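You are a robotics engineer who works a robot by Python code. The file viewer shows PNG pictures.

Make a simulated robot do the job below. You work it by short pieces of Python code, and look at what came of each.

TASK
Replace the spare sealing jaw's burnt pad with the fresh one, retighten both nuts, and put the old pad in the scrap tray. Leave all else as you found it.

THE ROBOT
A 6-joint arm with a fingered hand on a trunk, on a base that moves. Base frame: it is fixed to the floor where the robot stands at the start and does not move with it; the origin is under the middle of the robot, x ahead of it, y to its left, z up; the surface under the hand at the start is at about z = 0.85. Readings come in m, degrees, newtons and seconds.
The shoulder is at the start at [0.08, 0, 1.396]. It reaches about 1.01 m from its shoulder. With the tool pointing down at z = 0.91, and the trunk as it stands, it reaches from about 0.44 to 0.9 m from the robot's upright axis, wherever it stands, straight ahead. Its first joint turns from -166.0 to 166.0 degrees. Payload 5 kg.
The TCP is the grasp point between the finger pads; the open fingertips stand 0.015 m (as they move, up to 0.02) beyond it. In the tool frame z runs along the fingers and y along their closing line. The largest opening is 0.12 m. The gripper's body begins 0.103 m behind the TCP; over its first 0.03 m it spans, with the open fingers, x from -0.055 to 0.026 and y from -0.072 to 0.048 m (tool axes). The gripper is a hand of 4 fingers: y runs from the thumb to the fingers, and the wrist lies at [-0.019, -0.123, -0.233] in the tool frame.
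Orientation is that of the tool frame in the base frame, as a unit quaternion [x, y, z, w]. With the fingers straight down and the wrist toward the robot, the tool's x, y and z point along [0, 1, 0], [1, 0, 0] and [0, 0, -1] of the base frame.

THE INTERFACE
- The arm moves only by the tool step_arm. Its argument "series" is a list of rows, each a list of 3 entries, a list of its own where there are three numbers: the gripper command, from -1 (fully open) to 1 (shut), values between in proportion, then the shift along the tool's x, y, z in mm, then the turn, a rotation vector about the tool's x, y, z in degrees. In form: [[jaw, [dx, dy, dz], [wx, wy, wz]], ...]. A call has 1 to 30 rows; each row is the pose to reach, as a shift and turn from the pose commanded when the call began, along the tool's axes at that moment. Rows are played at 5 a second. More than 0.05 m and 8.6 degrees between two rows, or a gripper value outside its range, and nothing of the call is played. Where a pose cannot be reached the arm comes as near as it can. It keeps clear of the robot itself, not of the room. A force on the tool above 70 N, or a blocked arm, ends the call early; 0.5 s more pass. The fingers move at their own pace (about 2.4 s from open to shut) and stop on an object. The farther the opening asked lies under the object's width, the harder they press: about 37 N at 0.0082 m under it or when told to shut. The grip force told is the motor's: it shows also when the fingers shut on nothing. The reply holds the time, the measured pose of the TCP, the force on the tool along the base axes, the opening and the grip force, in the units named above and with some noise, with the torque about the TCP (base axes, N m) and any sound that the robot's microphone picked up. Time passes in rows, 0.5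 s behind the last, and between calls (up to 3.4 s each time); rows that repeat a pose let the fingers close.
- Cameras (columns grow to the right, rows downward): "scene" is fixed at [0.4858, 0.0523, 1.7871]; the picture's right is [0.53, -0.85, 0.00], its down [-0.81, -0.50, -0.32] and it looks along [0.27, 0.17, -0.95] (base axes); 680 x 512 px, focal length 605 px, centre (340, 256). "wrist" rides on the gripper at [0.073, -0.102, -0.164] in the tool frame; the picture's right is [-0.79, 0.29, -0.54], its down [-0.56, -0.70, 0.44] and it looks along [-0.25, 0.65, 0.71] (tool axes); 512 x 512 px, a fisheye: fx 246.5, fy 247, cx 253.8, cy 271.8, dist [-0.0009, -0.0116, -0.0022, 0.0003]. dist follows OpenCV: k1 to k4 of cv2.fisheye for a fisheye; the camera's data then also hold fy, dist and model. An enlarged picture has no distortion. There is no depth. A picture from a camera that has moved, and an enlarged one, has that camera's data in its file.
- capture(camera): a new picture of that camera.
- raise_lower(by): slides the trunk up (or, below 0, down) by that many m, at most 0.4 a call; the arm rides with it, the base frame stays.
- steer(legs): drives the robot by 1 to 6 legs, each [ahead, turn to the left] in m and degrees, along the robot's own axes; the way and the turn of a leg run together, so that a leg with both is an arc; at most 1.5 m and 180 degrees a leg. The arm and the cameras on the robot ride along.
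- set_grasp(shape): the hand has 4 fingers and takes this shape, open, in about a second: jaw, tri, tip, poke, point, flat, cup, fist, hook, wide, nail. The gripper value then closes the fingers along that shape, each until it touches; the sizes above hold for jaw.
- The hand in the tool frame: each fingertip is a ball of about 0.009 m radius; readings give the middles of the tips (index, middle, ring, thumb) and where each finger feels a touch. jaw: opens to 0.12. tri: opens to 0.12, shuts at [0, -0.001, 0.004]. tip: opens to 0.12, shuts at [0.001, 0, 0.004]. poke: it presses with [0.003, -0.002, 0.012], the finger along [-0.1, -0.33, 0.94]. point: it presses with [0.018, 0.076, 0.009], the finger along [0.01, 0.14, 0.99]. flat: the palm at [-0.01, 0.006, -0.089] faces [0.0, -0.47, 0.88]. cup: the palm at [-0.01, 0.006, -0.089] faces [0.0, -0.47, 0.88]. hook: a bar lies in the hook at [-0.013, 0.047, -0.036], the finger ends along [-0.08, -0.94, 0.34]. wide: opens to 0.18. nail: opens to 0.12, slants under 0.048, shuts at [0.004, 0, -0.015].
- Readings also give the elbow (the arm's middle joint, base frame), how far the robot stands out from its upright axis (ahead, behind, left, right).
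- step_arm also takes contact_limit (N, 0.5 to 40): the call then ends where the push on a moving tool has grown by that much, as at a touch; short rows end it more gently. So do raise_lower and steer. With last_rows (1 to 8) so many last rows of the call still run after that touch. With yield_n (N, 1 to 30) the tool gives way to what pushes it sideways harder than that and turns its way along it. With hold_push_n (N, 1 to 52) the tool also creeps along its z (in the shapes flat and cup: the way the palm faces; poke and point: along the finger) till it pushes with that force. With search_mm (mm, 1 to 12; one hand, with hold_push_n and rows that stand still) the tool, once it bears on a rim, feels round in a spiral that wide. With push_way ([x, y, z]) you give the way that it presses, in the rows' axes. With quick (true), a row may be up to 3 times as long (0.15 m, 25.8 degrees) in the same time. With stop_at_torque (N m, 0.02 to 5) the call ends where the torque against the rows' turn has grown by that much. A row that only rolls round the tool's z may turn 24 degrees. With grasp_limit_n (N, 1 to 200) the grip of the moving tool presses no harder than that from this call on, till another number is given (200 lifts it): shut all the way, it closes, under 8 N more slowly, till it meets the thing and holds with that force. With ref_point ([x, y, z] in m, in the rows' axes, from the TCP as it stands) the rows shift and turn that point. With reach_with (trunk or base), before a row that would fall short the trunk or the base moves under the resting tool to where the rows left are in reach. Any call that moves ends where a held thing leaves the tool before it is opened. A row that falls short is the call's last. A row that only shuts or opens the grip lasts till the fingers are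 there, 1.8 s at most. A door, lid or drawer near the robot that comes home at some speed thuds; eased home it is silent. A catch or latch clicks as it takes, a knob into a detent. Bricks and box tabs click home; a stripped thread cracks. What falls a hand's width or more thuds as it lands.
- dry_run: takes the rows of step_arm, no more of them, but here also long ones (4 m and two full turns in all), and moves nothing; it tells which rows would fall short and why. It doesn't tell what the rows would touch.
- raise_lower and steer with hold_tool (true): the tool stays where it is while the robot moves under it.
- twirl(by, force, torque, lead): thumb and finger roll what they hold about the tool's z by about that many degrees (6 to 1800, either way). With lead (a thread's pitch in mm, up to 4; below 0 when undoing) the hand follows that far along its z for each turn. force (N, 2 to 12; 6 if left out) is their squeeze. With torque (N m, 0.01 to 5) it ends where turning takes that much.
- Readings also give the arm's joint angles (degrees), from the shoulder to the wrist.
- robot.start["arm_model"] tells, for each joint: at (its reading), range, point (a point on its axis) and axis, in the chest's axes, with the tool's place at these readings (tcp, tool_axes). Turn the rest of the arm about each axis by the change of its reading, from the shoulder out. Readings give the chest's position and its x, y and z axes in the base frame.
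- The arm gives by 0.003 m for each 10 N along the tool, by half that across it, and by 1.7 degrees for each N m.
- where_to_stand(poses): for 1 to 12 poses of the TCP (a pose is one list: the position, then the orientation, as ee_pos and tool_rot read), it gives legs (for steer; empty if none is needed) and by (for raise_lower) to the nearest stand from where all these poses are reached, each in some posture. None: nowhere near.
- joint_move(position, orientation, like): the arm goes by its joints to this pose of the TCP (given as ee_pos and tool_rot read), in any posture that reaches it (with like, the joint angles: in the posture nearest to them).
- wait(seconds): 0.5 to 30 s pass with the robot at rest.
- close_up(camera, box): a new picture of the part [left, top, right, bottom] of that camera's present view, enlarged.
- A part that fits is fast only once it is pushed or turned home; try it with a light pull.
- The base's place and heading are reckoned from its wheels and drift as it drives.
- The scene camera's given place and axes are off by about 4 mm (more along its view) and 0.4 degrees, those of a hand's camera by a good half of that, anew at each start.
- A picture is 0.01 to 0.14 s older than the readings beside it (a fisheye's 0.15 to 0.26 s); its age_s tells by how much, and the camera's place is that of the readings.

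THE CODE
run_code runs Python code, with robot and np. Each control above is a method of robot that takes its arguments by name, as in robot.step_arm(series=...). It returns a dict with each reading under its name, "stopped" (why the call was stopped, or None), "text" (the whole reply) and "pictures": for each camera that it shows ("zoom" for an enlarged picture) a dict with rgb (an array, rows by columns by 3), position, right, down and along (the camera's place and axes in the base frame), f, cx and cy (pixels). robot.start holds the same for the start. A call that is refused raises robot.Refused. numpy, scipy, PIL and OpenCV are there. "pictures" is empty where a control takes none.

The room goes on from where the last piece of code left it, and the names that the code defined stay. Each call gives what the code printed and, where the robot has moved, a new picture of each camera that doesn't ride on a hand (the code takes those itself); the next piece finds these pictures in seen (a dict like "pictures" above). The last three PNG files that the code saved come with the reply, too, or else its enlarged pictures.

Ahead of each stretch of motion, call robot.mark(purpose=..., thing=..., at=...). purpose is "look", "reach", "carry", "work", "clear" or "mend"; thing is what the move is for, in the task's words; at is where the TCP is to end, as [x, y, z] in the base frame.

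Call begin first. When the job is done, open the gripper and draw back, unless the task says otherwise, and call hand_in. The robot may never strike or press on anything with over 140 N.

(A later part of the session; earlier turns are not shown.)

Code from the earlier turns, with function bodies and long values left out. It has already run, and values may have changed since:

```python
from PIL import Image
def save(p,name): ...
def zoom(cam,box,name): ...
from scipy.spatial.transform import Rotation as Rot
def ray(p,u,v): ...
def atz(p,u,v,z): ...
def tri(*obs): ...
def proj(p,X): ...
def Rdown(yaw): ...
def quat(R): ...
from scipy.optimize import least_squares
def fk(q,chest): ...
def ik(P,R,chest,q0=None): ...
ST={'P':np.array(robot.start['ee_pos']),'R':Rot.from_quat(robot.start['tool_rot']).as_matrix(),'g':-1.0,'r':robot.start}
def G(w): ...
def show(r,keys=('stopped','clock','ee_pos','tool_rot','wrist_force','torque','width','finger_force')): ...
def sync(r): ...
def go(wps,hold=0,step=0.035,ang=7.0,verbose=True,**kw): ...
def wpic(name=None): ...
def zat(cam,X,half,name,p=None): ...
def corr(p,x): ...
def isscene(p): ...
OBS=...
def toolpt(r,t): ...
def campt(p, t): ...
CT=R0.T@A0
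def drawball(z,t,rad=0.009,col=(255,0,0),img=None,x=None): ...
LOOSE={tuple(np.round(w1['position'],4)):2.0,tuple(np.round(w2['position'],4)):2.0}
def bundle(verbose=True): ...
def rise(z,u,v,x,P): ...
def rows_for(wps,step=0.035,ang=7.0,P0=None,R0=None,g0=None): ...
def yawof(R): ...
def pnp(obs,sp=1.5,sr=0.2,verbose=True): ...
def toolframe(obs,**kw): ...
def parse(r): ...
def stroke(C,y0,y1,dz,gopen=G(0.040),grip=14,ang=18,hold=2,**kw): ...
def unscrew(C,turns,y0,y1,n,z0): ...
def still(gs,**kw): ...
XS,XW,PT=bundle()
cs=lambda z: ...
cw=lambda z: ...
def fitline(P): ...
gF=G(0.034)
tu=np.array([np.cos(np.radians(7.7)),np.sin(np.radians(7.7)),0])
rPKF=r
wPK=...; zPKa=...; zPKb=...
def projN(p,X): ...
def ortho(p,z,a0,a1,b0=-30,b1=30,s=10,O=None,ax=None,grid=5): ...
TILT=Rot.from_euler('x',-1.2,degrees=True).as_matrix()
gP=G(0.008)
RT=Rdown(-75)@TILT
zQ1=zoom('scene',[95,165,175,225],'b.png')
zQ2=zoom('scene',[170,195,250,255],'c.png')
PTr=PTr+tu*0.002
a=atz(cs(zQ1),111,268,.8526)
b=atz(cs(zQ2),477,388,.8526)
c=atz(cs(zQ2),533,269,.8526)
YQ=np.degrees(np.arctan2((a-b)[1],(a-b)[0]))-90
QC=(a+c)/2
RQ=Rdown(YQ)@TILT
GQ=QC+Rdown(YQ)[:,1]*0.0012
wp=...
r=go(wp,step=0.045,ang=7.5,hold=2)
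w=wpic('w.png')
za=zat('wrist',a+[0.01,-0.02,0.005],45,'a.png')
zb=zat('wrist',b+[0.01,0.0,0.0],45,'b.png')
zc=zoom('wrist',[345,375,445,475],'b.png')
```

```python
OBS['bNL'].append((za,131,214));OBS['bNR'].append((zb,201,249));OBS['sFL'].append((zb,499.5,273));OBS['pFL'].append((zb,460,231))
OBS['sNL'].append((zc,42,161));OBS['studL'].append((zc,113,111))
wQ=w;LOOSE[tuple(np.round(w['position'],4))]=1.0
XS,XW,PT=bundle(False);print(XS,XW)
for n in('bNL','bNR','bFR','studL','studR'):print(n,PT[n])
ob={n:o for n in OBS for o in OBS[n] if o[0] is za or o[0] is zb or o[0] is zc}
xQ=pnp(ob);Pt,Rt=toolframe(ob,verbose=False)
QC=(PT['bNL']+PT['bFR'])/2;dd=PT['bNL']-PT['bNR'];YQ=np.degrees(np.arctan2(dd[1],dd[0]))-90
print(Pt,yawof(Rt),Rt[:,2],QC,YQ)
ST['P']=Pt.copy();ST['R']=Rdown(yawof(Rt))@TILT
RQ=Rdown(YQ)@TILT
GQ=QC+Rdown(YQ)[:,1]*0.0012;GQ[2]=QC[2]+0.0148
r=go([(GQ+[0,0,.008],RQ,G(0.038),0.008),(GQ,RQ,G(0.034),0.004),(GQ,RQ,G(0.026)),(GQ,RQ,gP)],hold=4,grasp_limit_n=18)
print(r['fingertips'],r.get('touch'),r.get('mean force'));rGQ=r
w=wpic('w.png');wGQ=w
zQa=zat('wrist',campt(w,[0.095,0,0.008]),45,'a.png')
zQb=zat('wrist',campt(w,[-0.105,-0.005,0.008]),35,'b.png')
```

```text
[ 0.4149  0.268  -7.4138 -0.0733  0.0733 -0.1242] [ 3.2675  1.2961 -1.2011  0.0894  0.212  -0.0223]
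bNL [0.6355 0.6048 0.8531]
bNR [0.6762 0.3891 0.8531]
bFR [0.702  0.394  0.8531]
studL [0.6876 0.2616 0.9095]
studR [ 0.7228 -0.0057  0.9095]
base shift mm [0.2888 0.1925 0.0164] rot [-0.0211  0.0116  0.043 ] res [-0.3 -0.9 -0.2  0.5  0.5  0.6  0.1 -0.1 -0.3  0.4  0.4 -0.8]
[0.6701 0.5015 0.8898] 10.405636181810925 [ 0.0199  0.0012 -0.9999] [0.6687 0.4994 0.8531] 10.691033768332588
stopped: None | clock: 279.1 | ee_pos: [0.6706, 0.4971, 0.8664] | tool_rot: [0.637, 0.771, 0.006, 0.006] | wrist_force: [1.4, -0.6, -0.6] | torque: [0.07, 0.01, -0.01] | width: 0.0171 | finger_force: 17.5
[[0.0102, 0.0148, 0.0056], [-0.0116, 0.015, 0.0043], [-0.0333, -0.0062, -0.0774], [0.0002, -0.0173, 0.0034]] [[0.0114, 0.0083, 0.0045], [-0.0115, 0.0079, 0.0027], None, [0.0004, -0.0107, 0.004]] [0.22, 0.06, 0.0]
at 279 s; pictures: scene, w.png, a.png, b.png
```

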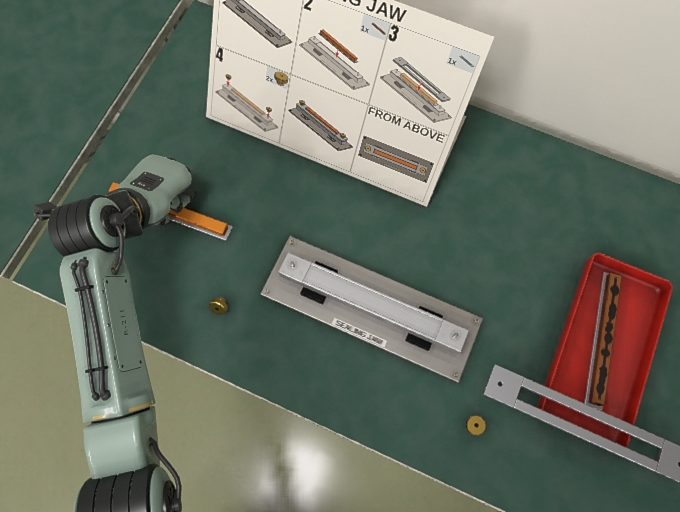

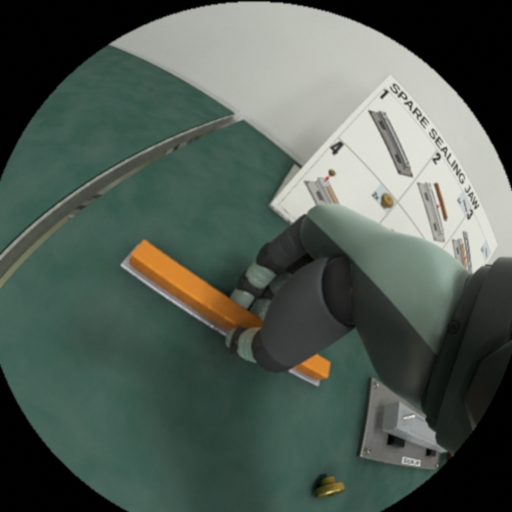

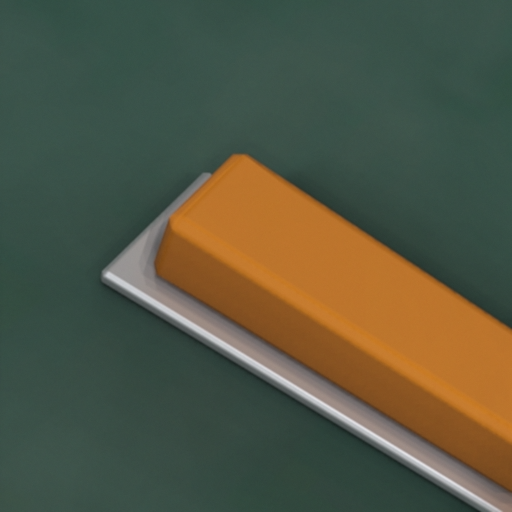

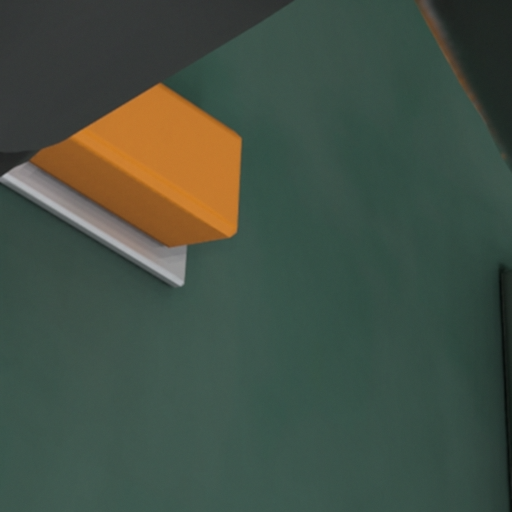

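```python
JC=(PT['studL']+PT['studR'])/2;d=PT['studL']-PT['studR'];YAW=np.degrees(np.arctan2(d[1],d[0]))-90;RJ=Rdown(YAW);ex,ey=RJ[:,0],RJ[:,1];RF=RJ@TILT
SP=JC+ey*0.0010;SP[2]=0.9085
robot.mark(purpose='carry',thing='fresh pad',at=SP.tolist())
wp=[(GQ+[0,0,.025],RQ,gP,0.0125),(GQ+[0.004,-0.04,.075],RQ,gP,0.03),(SP+[-0.003,0.025,.036],RF,gP,0.04),(SP+[0,0,.02],RF,gP,0.02),(SP+[0,0,.0065],RF,gP,0.007)]
r=go(wp,hold=3)
print(r.get('touch'),r.get('mean force'))
def padpics():
    global w,sL,sR,za,zb
    w=wpic()
    sL=zoom('scene',[265,235,365,310],'a.png');sR=zoom('scene',[385,290,485,365],'a.png')
    za=zat('wrist',JC+ex*0.112+[0,0,-0.012],45,'b.png')
    zb=zat('wrist',JC-ex*0.118+[0,0,-0.012],35,'c.png')
padpics()
zp=r['ee_pos'][2]-0.0140
Image.fromarray(np.hstack([ortho(cs(sL),zp,150,85),ortho(cs(sR),zp,-85,-150)])).save('a.png');print(zp)
```

```text
stopped: None | clock: 283.2 | ee_pos: [0.7064, 0.1266, 0.9154] | tool_rot: [0.661, 0.751, 0.005, 0.006] | wrist_force: [0.6, 0.3, -0.7] | torque: [0.0, 0.0, -0.01] | width: 0.0166 | finger_force: 19.0
[[0.0108, 0.0082, 0.0042], [-0.0112, 0.0089, 0.0048], None, [0.0, -0.0115, 0.0036]] [0.24, -0.1, -1.23]
0.9014
at 283 s; pictures: scene, b.png, c.png, a.png
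```

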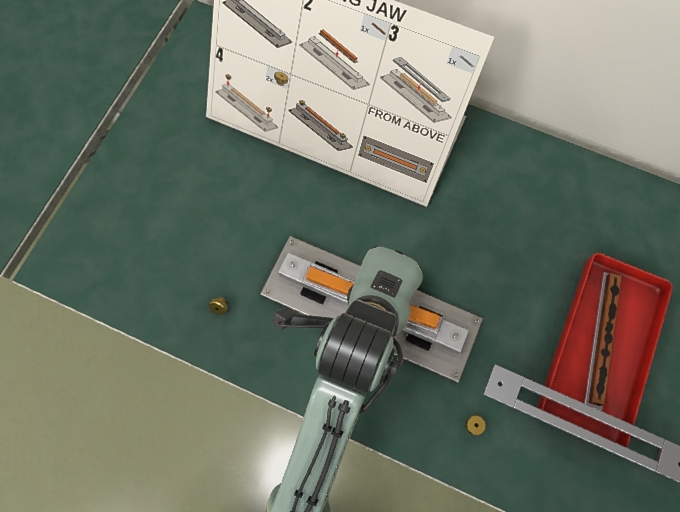

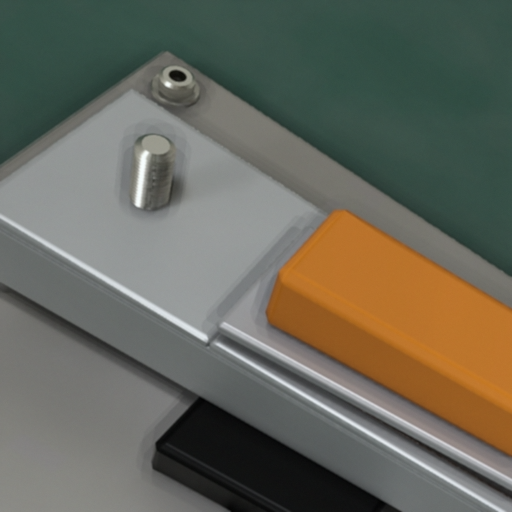

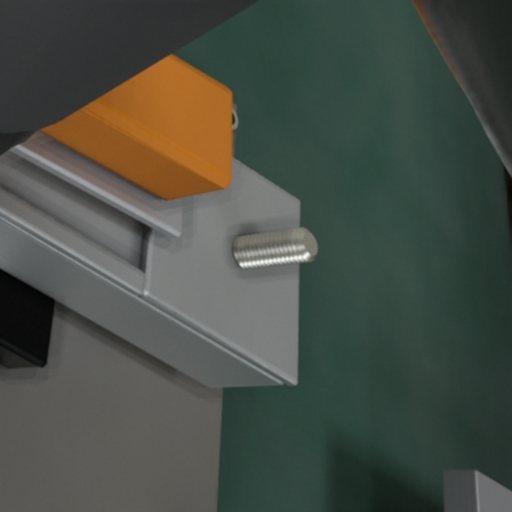

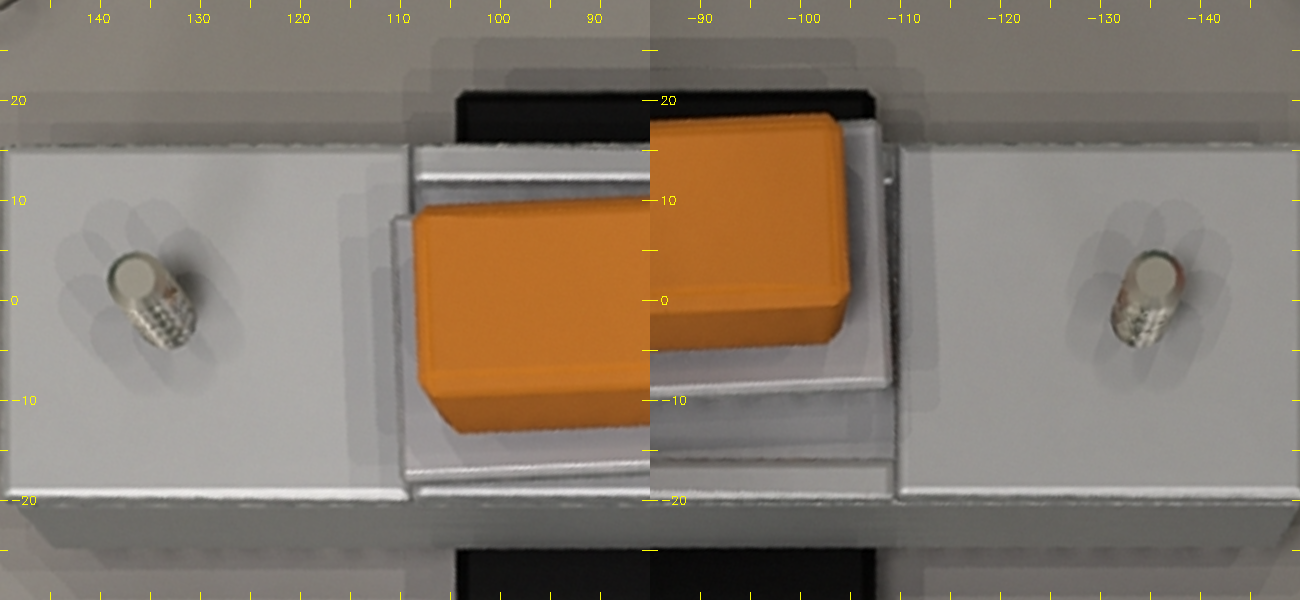

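```python
def o2s(z,zp,a,b):
    X=np.array([JC[0],JC[1],zp])+ex*a/1000+ey*b/1000;u,v=proj(cs(z),X);return (cs(z),u,v)
def jaw(X): X=np.array(X);return np.array([(X-JC)@ex*1000,(X-JC)@ey*1000,X[2]*1000]).round(2)
ob={'studL':(za,155.5,145),'sFL':(za,177.5,76),'studR':(zb,309,245),'pFL':(za,167,52)}
x=pnp(ob);Pt,Rt=toolframe(ob,verbose=False);print(Pt,yawof(Rt),Rt[:,2])
A_,e=tri(o2s(sL,zp,109.6,-17.5),(corr(za,x),219.5,327));print('NL',jaw(A_),e)
B_,e=tri(o2s(sR,zp,-109.1,-8.3),(corr(zb,x),181,233.5));print('NR',jaw(B_),e)
# jaw top, from the seams
X,e=tri(o2s(sL,zp,109.1,-19.6),(corr(za,x),209,342));print('seam L',jaw(X),e)
X,e=tri(o2s(sR,zp,-109.8,-19.8),(corr(zb,x),144,293));print('seam R',jaw(X),e)
X,e=tri(o2s(sL,zp,108.6,9.2),(corr(za,x),339,208));print('top FL',jaw(X),e)
X,e=tri(o2s(sL,zp,108.0,-8.7),(corr(za,x),279,272));print('top NL',jaw(X),e)
X,e=tri(o2s(sR,zp,-104.7,0.4),(corr(zb,x),231,185));print('top NR',jaw(X),e)
X,e=tri(o2s(sR,zp,-103.9,18.0),(corr(zb,x),233,91));print('top FR',jaw(X),e)
```

```text
base shift mm [-0.2979 -0.705   0.3142] rot [-0.0348 -0.012  -0.031 ] res [ 0.1  0.2 -0.9 -0.5  0.   0.   0.8  0.3]
[0.7074 0.1269 0.9151] 7.4782120314651985 [ 0.0201 -0.0032 -0.9999]
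NL [110.   -16.56 897.64] [0.2, 0.2]
NR [-109.     -8.3   902.32] [0.2, 0.2]
seam L [110.52 -17.47 892.46] [0.1, 0.1]
seam R [-110.35  -17.56  892.99] [0.3, 0.3]
top FL [105.92   5.48 915.42] [0.2, 0.2]
top NL [105.01 -12.67 917.55] [0.1, 0.1]
top NR [-103.59   -3.88  918.56] [0.1, 0.1]
top FR [-102.8    13.35  918.61] [0.1, 0.1]
at 283 s; pictures: none, as the robot has not moved
```

```python
RP=Rot.from_rotvec(ey*np.radians(0.7)).as_matrix()@Rot.from_euler('z',-2.3,degrees=True).as_matrix()@RF
P=ST['P']-ex*0.0011-ey*0.0005+[0,0,-0.003]
r=go([(P,RP,gP,0.0015)],hold=3);print(r.get('mean force'))
padpics()
zp=0.897
Image.fromarray(np.hstack([ortho(cs(sL),zp,150,85),ortho(cs(sR),zp,-85,-150)])).save('a.png');print(zp)
```

```text
stopped: None | clock: 284.5 | ee_pos: [0.7058, 0.1256, 0.912] | tool_rot: [0.674, 0.739, 0.009, 0.004] | wrist_force: [-0.3, -0.5, -2.4] | torque: [0.0, -0.02, 0.02] | width: 0.0167 | finger_force: 18.3
[0.09, 0.28, -1.34]
0.897
at 285 s; pictures: scene, b.png, c.png, a.png
```

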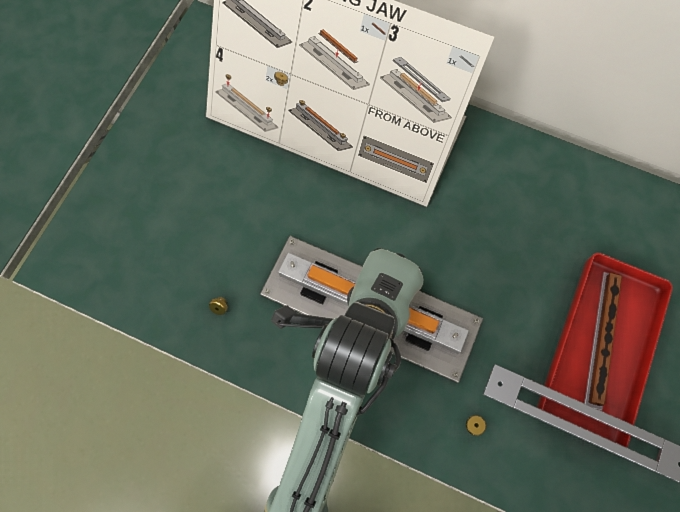

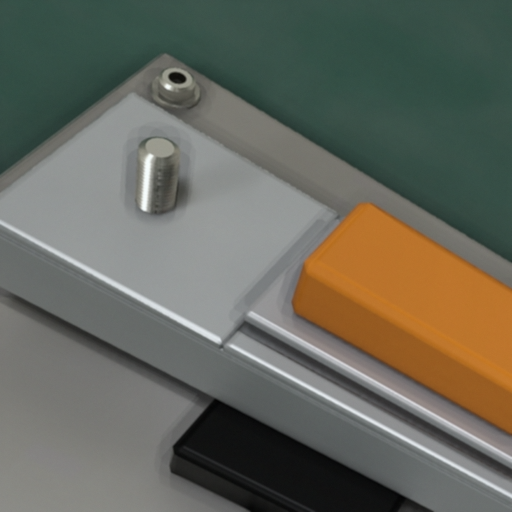

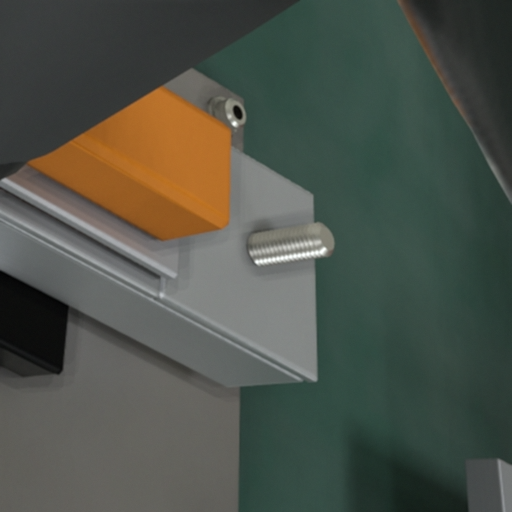

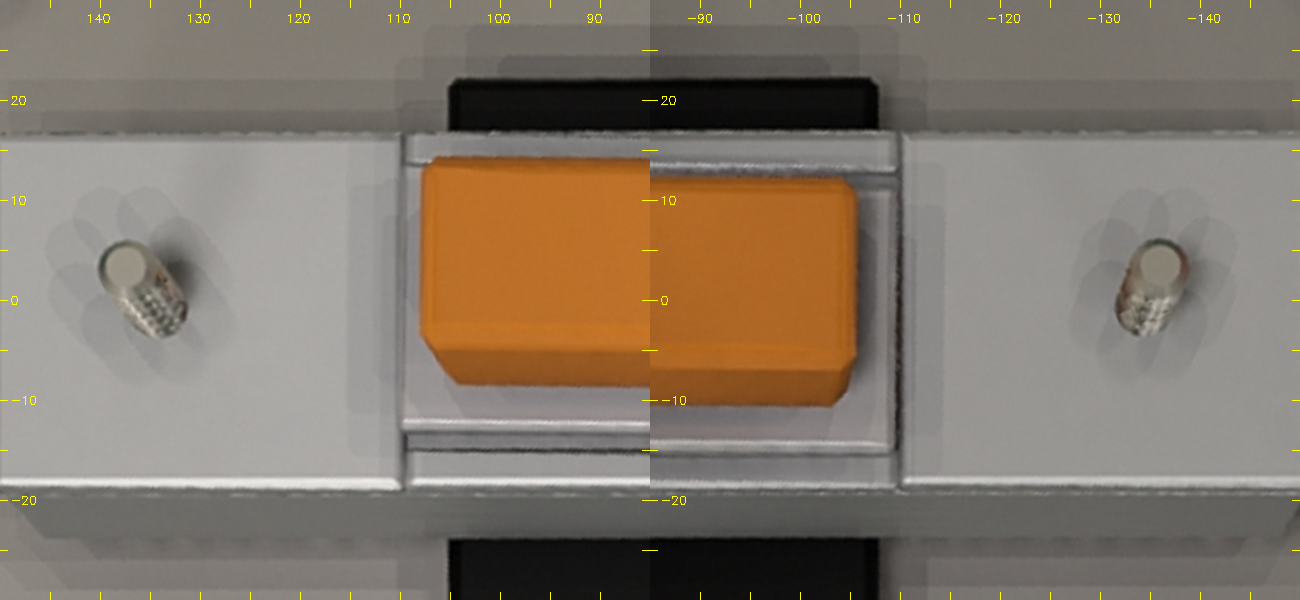

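```python
ob={'studL':(za,160,148),'sFL':(za,177,78),'studR':(zb,325.5,240.5),'pFL':(za,166,54),'sFR':(zb,238,112)}
x=pnp(ob);Pt,Rt=toolframe(ob,verbose=False);print(Pt,yawof(Rt),Rt[:,2])
for nm,s_,a_,b_,z_,u,v in [('NL',sL,109.7,-12.6,za,245,316),('NR',sR,-109.3,-14.8,zb,178,277),('seam L',sL,109.8,-18.6,za,222,343),('seam R',sR,-110.1,-18.6,zb,162,298),
   ('top FL',sL,107.2,14.0,za,364,203),('top NL',sL,107.7,-4.0,za,303,266),('top NR',sR,-105.4,-6.2,zb,229,226),('top FR',sR,-105.1,11.6,zb,231,128)]:
    X,e=tri(o2s(s_,zp,a_,b_),(corr(z_,x),u,v));print(nm,jaw(X),e)
```

```text
base shift mm [ 0.2452  0.7444 -1.3362] rot [ 0.0737  0.1145 -0.0655] res [-0.4  0.2 -0.2 -0.6  0.4 -0.5  0.8  0.4 -0.6  0.6]
[0.7063 0.1259 0.9119] 5.27881770494631 [ 0.02    0.0073 -0.9998]
NL [110.07 -12.17 895.22] [0.1, 0.1]
NR [-109.24  -15.1   898.28] [0.0, 0.0]
seam L [110.43 -17.67 893.1 ] [0.0, 0.0]
seam R [-110.37  -17.8   893.53] [0.0, 0.0]
top FL [104.57   9.89 912.19] [0.0, 0.0]
top NL [104.9   -8.03 913.06] [0.0, 0.0]
top NR [-104.28  -10.4   914.38] [0.1, 0.1]
top FR [-103.97    6.96  914.6 ] [0.1, 0.1]
at 285 s; pictures: none, as the robot has not moved
```

```python
RP=Rot.from_rotvec(ey*np.radians(0.4)).as_matrix()@Rot.from_euler('z',0.68,degrees=True).as_matrix()@RP
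P=ST['P']-ex*0.0003+ey*0.0004
r=go([(P,RP,gP),(P,RP,gP),(P+[0,0,-.008],RP,gP,0.001)],contact_limit=5)
ST['R']=RP
r=robot.wait(seconds=0.5);show(r);print(r.get('mean force'))
padpics()
zp=0.8945
Image.fromarray(np.hstack([ortho(cs(sL),zp,150,85),ortho(cs(sR),zp,-85,-150)])).save('a.png');print(zp)
```

```text
stopped: stopped in row 10: the force on the tool changed by as much as was asked; the commanded pose now lies on the row's line, as far along as the tool got | clock: 287.0 | ee_pos: [0.7057, 0.1248, 0.9083] | tool_rot: [0.671, 0.741, 0.01, -0.001] | wrist_force: [0.4, -0.2, 1.1] | torque: [-0.02, -0.01, 0.05] | width: 0.017 | finger_force: 18.1
stopped: None | clock: 287.5 | ee_pos: [0.7057, 0.1248, 0.9083] | tool_rot: [0.671, 0.741, 0.01, -0.001] | wrist_force: [0.3, -1.3, 1.4] | torque: [0.0, 0.04, 0.04] | width: 0.017 | finger_force: 18.0
[0.11, -0.72, 0.66]
0.8945
at 288 s; pictures: scene, b.png, c.png, a.png
```

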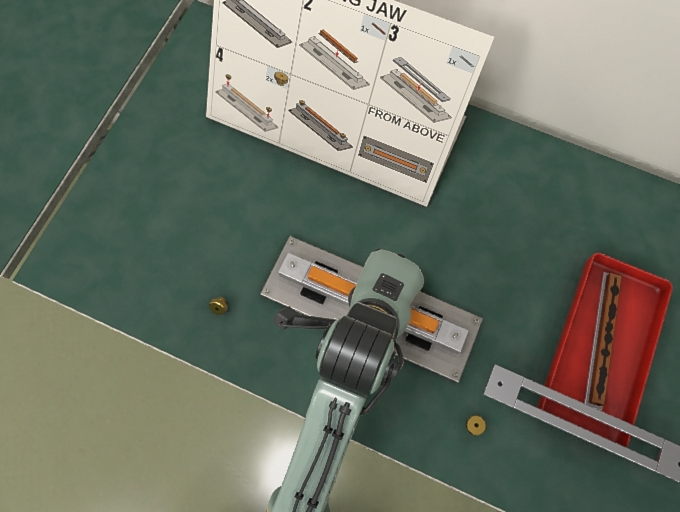

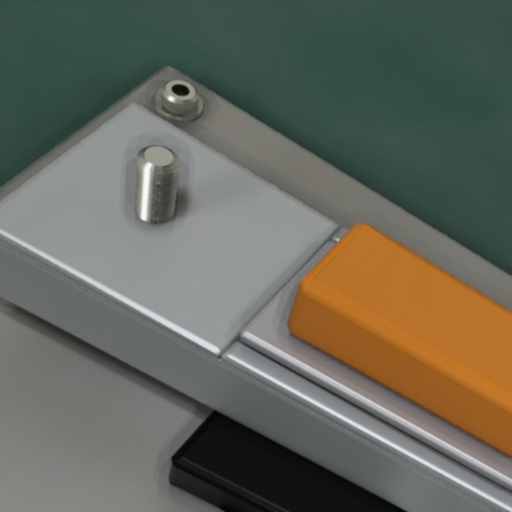

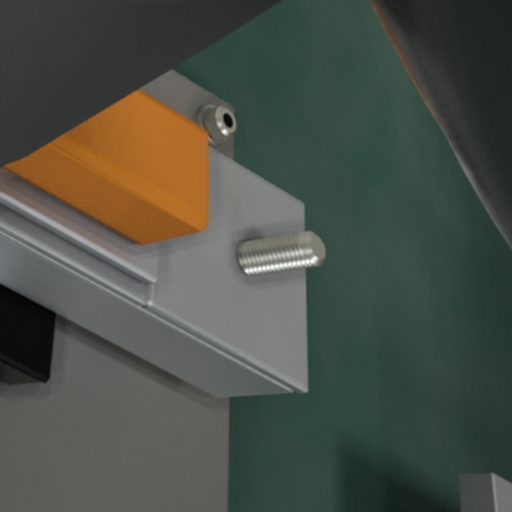

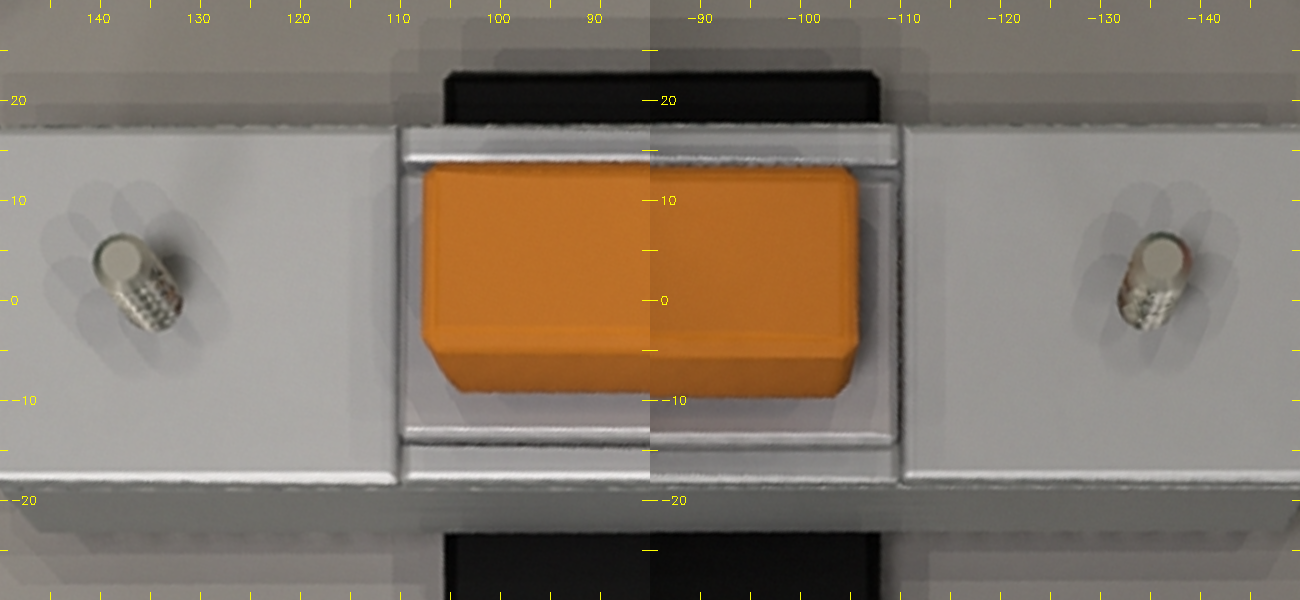

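```python
ob={'studL':(za,159,156),'sFL':(za,180,90),'studR':(zb,317,249),'pFL':(za,170,66),'sFR':(zb,228,120.5)}
x=pnp(ob);Pt,Rt=toolframe(ob,verbose=False);print(Pt,yawof(Rt),Rt[:,2])
for nm,s_,a_,b_,z_,u,v in [('NL',sL,109.5,-13.2,za,241,337),('NR',sR,-109.5,-13.9,zb,157,281),('seam L',sL,110.2,-17.9,za,219,354),('seam R',sR,-110.3,-18.0,zb,151,306),
   ('top FL',sL,107.1,13.2,za,359,223),('top NL',sL,107.6,-4.3,za,299,285),('top NR',sR,-105.6,-4.9,zb,207,229),('top FR',sR,-105.3,12.8,zb,209,132)]:
    X,e=tri(o2s(s_,zp,a_,b_),(corr(z_,x),u,v));print(nm,jaw(X),e)
zc=zat('wrist',JC-ex*0.108-ey*0.012+[0,0,-0.016],14,'b.png')
zd=zat('wrist',JC+ex*0.106-ey*0.012+[0,0,-0.016],18,'c.png')
```

```text
base shift mm [-0.1749  0.9905  0.7163] rot [-0.0152 -0.0266  0.0193] res [-0.4  0.1 -0.1 -0.8  0.3 -0.2  0.5  0.6 -0.3  0.2]
[0.7067 0.1257 0.9088] 5.82549076956546 [ 0.0152  0.0142 -0.9998]
NL [110.01 -12.48 891.55] [0.0, 0.0]
NR [-109.44  -14.12  895.63] [0.0, 0.0]
seam L [110.79 -17.13 891.23] [0.1, 0.1]
seam R [-110.4   -17.79  893.55] [0.0, 0.0]
top FL [104.44   9.07 909.84] [0.0, 0.0]
top NL [104.81  -8.18 910.07] [0.1, 0.1]
top NR [-104.52   -9.08  911.5 ] [0.1, 0.1]
top FR [-104.23    8.24  911.53] [0.0, 0.0]
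at 288 s; pictures: b.png, c.png
```

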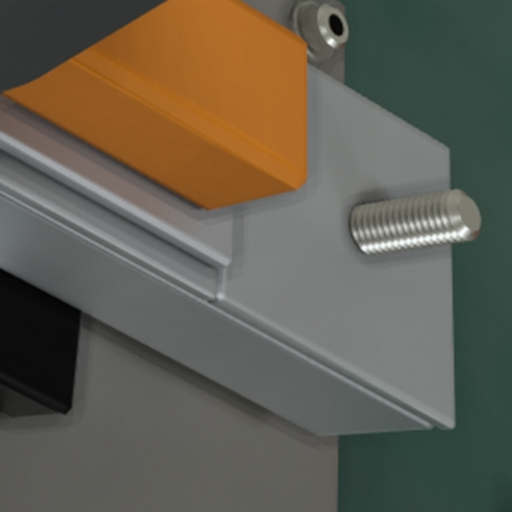

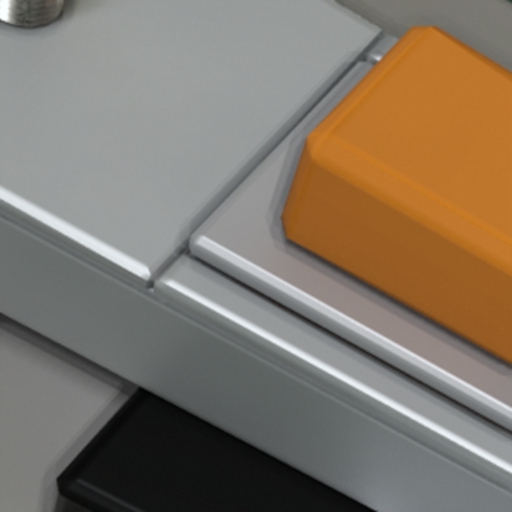

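```python
robot.mark(purpose='work',thing='fresh pad',at=(ST['P']+ey*0.0006+[0,0,-.0015]).tolist())
RP=Rot.from_euler('z',0.4,degrees=True).as_matrix()@RP
P=ST['P']+ey*0.0007
r=go([(P,RP,gP),(P+[0,0,-.0016],RP,gP,0.0008)],hold=3);print(r.get('mean force'))
padpics()
Image.fromarray(np.hstack([ortho(cs(sL),zp,150,85),ortho(cs(sR),zp,-85,-150)])).save('a.png');print(zp)
zc=zat('wrist',JC-ex*0.108-ey*0.012+[0,0,-0.016],14,'b.png')
zd=zat('wrist',JC+ex*0.106-ey*0.012+[0,0,-0.016],18,'c.png')
```

```text
stopped: None | clock: 288.8 | ee_pos: [0.7077, 0.1252, 0.9077] | tool_rot: [0.667, 0.745, 0.015, 0.001] | wrist_force: [0.1, -0.8, 0.6] | torque: [-0.02, 0.0, -0.01] | width: 0.017 | finger_force: 17.6
[-0.52, -0.64, 0.44]
0.8945
at 289 s; pictures: scene, a.png, b.png, c.png
```

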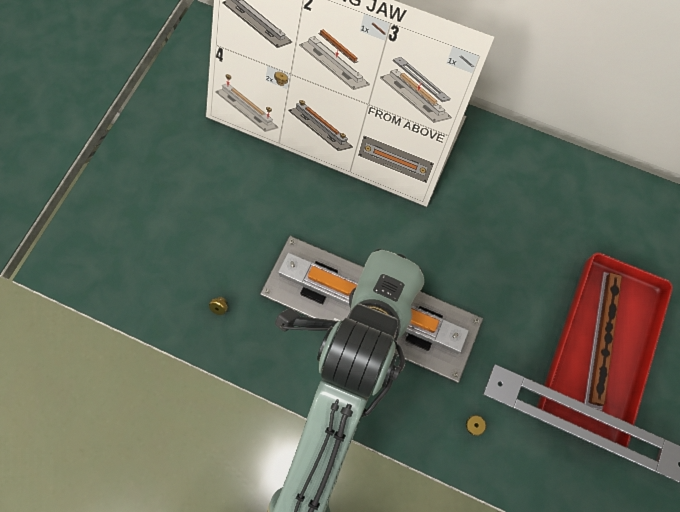

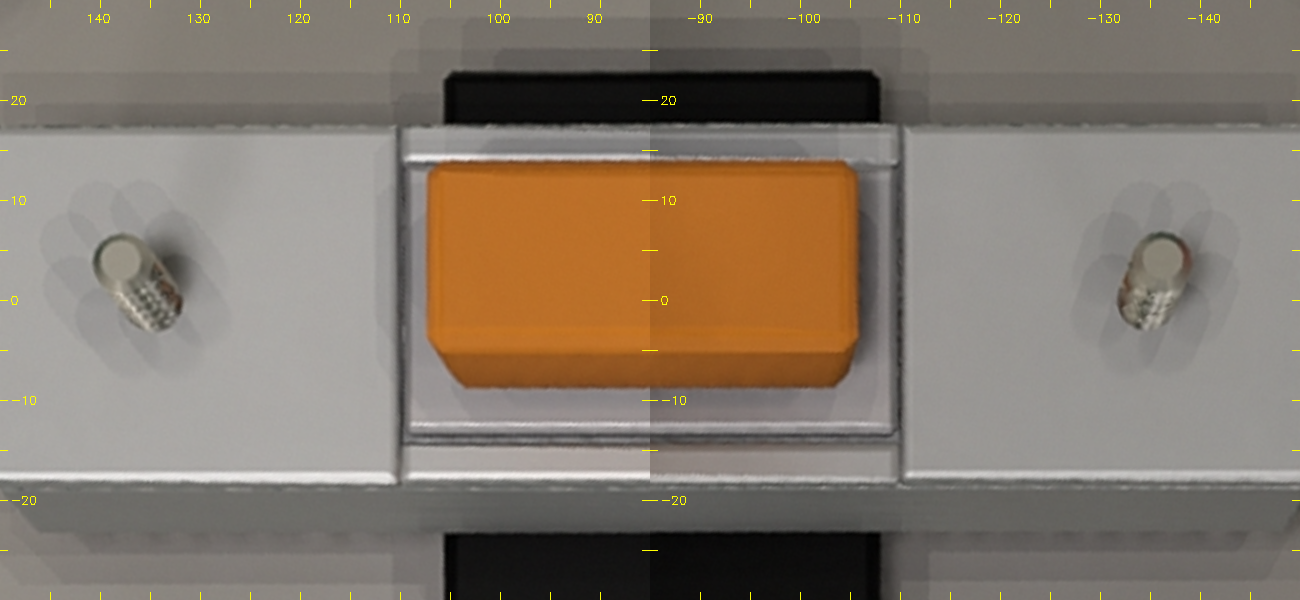

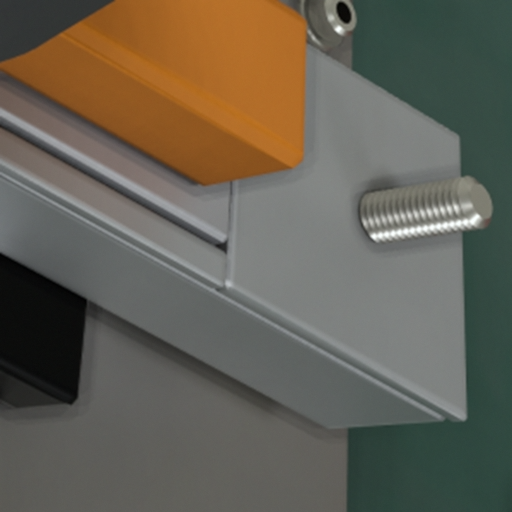

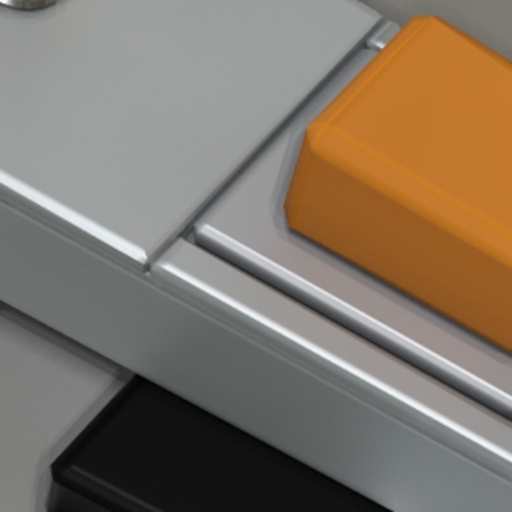

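```python
robot.mark(purpose='clear',thing='fresh pad',at=(ST['P']+[0,0,.04]).tolist())
r=still([G(0.020),G(0.028),G(0.042)])
ST['P']=np.array(r['ee_pos'])+[0.0008,0.0005,0]
ST['R']=Rot.from_quat(r['tool_rot']).as_matrix()
RK=Rot.from_quat(rPKF['tool_rot']).as_matrix()
GK=np.array([0.7147,-0.2301,0.8932])+[0.0005,0,0]
r=go([(ST['P']+[0,0,.032],RF,G(0.046),0.016)],verbose=False)
robot.mark(purpose='reach',thing='clamp frame',at=GK.tolist())
r=go([(ST['P']+[0.001,-0.03,.008],RF,G(0.056)),(GK+[0,0.025,.05],RK,G(0.064),0.04),(GK+[0,0,.028],RK,G(0.064),0.02),(GK+[0,0,.004],RK,G(0.064),0.008)],hold=2)
w=wpic('w.png');print(campt(w,[0,0,0]),campt(wPK,[0,0,0]))
za=zat('wrist',campt(w,[0.125,0,0.007]),55,'a.png')
zb=zat('wrist',campt(w,[-0.125,0,0.007]),45,'b.png')
sL=zoom('scene',[265,235,365,310],'c.png');sR=zoom('scene',[385,290,485,365],'c.png')
Image.fromarray(np.hstack([ortho(cs(sL),0.8945,150,85),ortho(cs(sR),0.8945,-85,-150)])).save('c.png')
```

```text
stopped: None | clock: 290.7 | ee_pos: [0.7077, 0.1254, 0.9073] | tool_rot: [0.668, 0.744, 0.015, 0.001] | wrist_force: [-0.9, 0.0, -0.3] | torque: [0.01, 0.0, 0.01] | width: 0.0406 | finger_force: 0.0
stopped: None | clock: 294.9 | ee_pos: [0.7151, -0.232, 0.8981] | tool_rot: [0.661, 0.75, 0.004, 0.008] | wrist_force: [-0.1, -0.1, -0.8] | torque: [0.01, -0.02, 0.0] | width: 0.0611 | finger_force: 0.0
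[ 0.7151 -0.2306  0.8978] [ 0.7142 -0.2309  0.893 ]
at 295 s; pictures: scene, a.png, b.png, c.png
```

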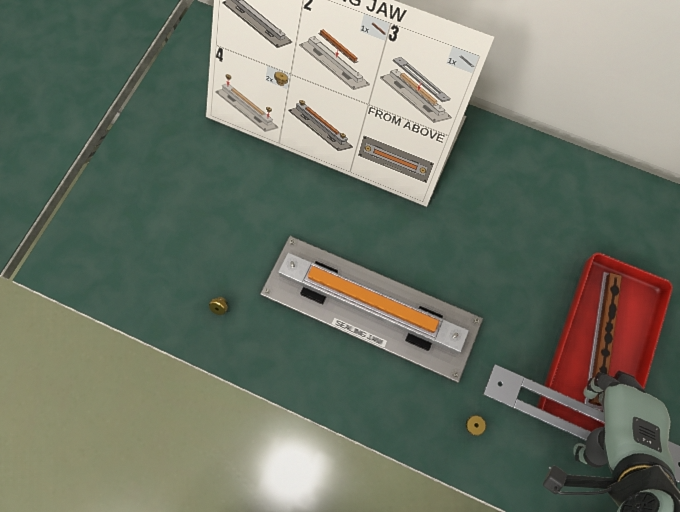

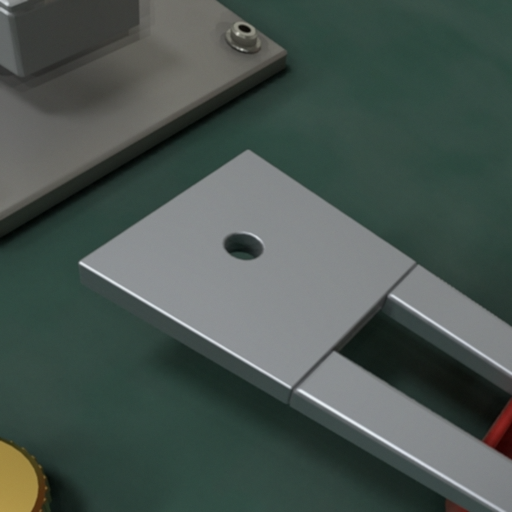

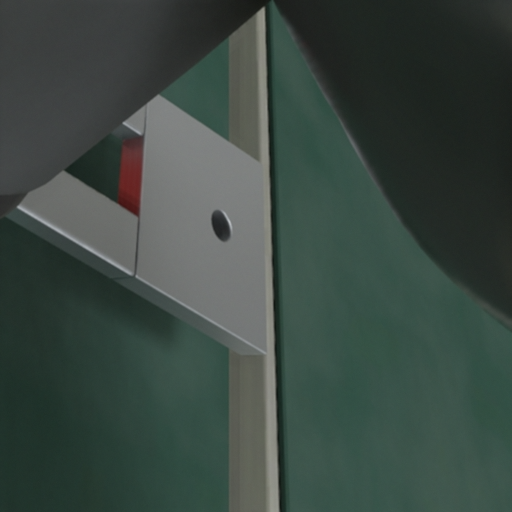

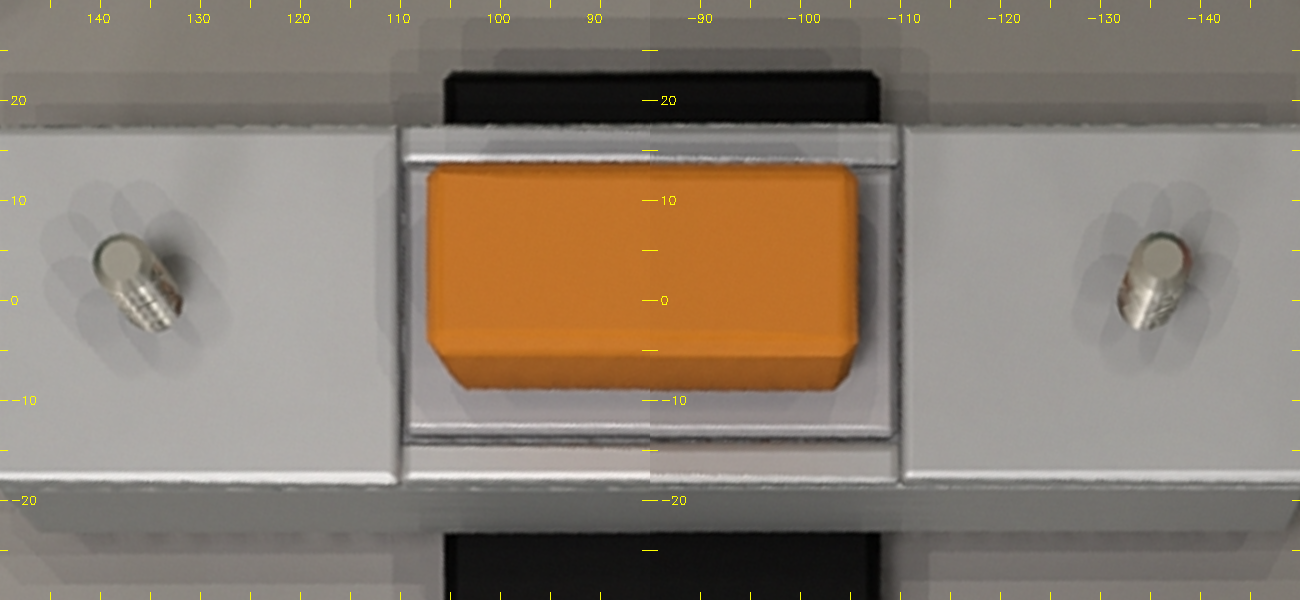

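```python
for n in ('gFL','gNL','gNR','gFR','gsFL','gsNL','gsNR','holeL','holeR'): print(n,jaw(PT[n]))
FM={'FL':(151.4,23.5),'NL':(151.4,-23.5),'NR':(-151.4,-23.5),'FR':(-151.4,23.5),'sFL':(105.6,23.5),'sNL':(105.6,-23.5),'sNR':(-105.6,-23.5),'sFR':(-105.6,23.5),'hL':(134.9,0),'hR':(-134.9,0)}
def fitframe(obs,P0,R0,prior=None):
    # obs: (name, camera, u, v); the frame's top face, axes as the tool's
    def pose(x): return P0+x[:3]/1000,Rot.from_rotvec(np.radians(x[3:])).as_matrix()@R0
    def f(x):
        P,R=pose(x);return np.concatenate([proj(c,P+R@np.array([*FM[n],0])/1000)-[u,v] for n,c,u,v in obs]+[x[3:]/3])
    s=least_squares(f,np.zeros(6));print('res',s.fun[:-3].round(1));return pose(s.x)
def toolpose(p):
    A=np.array([p['right'],p['down'],p['along']]).T;return campt(p,[0,0,0]),A@CT.T
def intool(p,P,R):
    Pt,Rt=toolpose(p);return (Rt.T@(P-Pt)*1000).round(2),np.degrees(Rot.from_matrix(Rt.T@R).as_rotvec()).round(2)
o=[('FL',cw(za),248,150),('NL',cw(za),79,263),('sFL',cw(za),417,264),('sNL',cw(za),293,390),('hL',cw(za),243.5,245.5),('NR',cw(zb),267,353),('FR',cw(zb),262,164),('sNR',cw(zb),135,276),('hR',cw(zb),222,225.5)]
Pf,Rf=fitframe(o,GK,RJ);print(Pf,yawof(Rf),Rf[:,2],intool(w,Pf,Rf))
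o=[('FL',cw(zPKa),261,144),('NL',cw(zPKa),93,255),('sFL',cw(zPKa),431,260),('sNL',cw(zPKa),307,386),('hL',cw(zPKa),257.5,239.5),('NR',cw(zPKb),279,350),('FR',cw(zPKb),272,160),('sNR',cw(zPKb),147,272),('hR',cw(zPKb),231.5,222)]
P2,R2=fitframe(o,GK,RJ);print(P2,yawof(R2),R2[:,2],intool(wPK,P2,R2))
```

```text
gFL [151.05  22.8  901.35]
gNL [150.65 -24.25 901.33]
gNR [-151.98  -22.9   901.32]
gFR [-151.66   24.03  901.34]
gsFL [105.31  22.71 901.3 ]
gsNL [104.81 -24.07 901.31]
gsNR [-106.45  -23.23  901.31]
holeL [134.55  -0.14 901.31]
holeR [-135.25    0.53  901.4 ]
res [-0.4  0.   0.1 -0.5  0.1 -0.1  0.8 -0.  -0.8  0.8 -0.4 -0.1  0.6  1.
  0.2 -1.1 -0.3  0.3]
[ 0.713  -0.2299  0.8927] 7.462544483343145 [-0.0019  0.001  -1.    ] (array([ 1.02, -2.1 ,  5.07]), array([ 1.16,  0.57, -0.11]))
res [-0.3  0.1 -0.4  0.3  0.  -0.5  1.8 -1.1 -1.   0.9 -0.4  0.2  0.   1.2
 -0.3 -0.9  0.7  0. ]
[ 0.7137 -0.2313  0.8939] 7.4713066906298025 [ 0.0079  0.0002 -1.    ] (array([-0.35, -0.45, -0.97]), array([ 0.9 ,  0.36, -0.1 ]))
at 295 s; pictures: none, as the robot has not moved
```

```python
P=ST['P']+RK@np.array([0.0010,-0.0017,0.0048])
r=go([(P,RK,G(0.058),0.0025),(P,RK,G(0.052)),(P,RK,gF)],hold=5,grasp_limit_n=20)
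print(r['fingertips'],r.get('touch'),r.get('mean force'))
SF=JC+ey*0.0005;SF[2]=0.9017
robot.mark(purpose='carry',thing='clamp frame',at=SF.tolist())
if r.get('touch') and all(r['touch'][i] is not None and r['touch'][i][2]<0.008 for i in (0,1,3)):
    ST['P']=np.array(r['ee_pos'])+[0.0005,0.0005,0]
    P=ST['P'].copy()
    r=go([(P+[0,0,.016],RK,gF,0.008),(P+[0,0.012,.045],RF,gF,0.016),(SF+[0,-0.02,.036],RF,gF,0.03),(SF+[0,0,.031],RF,gF,0.01),(SF+[0,0,.023],RF,gF,0.004)],hold=3)
    print(r.get('touch'),r.get('mean force'))
def framepics():
    global w,sL,sR,za,zb
    w=wpic()
    sL=zoom('scene',[255,230,355,305],'a.png');sR=zoom('scene',[395,295,495,370],'a.png')
    za=zat('wrist',campt(w,[0.13,-0.012,0.015]),60,'b.png')
    zb=zat('wrist',campt(w,[-0.13,-0.015,0.015]),45,'c.png')
framepics()
zp=r['ee_pos'][2]-0.0003
Image.fromarray(np.hstack([ortho(cs(sL),zp,160,95),ortho(cs(sR),zp,-95,-160)])).save('a.png');print(zp)
for n in ('sNL','pFL'):print(n,proj(cw(za),PT[n]))
for n in ('sNR','pNR'):print(n,proj(cw(zb),PT[n]))
```

```text
stopped: None | clock: 298.1 | ee_pos: [0.7139, -0.2291, 0.8915] | tool_rot: [0.661, 0.751, 0.004, 0.008] | wrist_force: [-0.2, 0.1, 0.2] | torque: [0.02, -0.01, 0.0] | width: 0.0424 | finger_force: 20.1
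[[0.0113, 0.0302, 0.0048], [-0.0121, 0.0305, 0.0037], [-0.0326, -0.0055, -0.0764], [0.0008, -0.0313, 0.0025]] [[0.0115, 0.0243, 0.005], [-0.0121, 0.0242, 0.0038], None, [0.0001, -0.0234, 0.0026]] [-0.26, 0.1, 0.14]
stopped: None | clock: 302.8 | ee_pos: [0.7035, 0.1267, 0.927] | tool_rot: [0.658, 0.753, 0.005, 0.005] | wrist_force: [-0.5, -0.1, -1.8] | torque: [0.01, 0.04, -0.01] | width: 0.0424 | finger_force: 20.3
[[0.0107, 0.0245, 0.0058], [-0.0122, 0.0242, 0.0042], None, [-0.0004, -0.0239, 0.0025]] [0.14, 0.0, -2.2]
0.9267000000000001
sNL [ 97.7665 365.3029]
pFL [325.1786 173.9185]
sNR [138.6577 368.7367]
pNR [140.4823 411.3557]
at 303 s; pictures: scene, b.png, c.png, a.png
```

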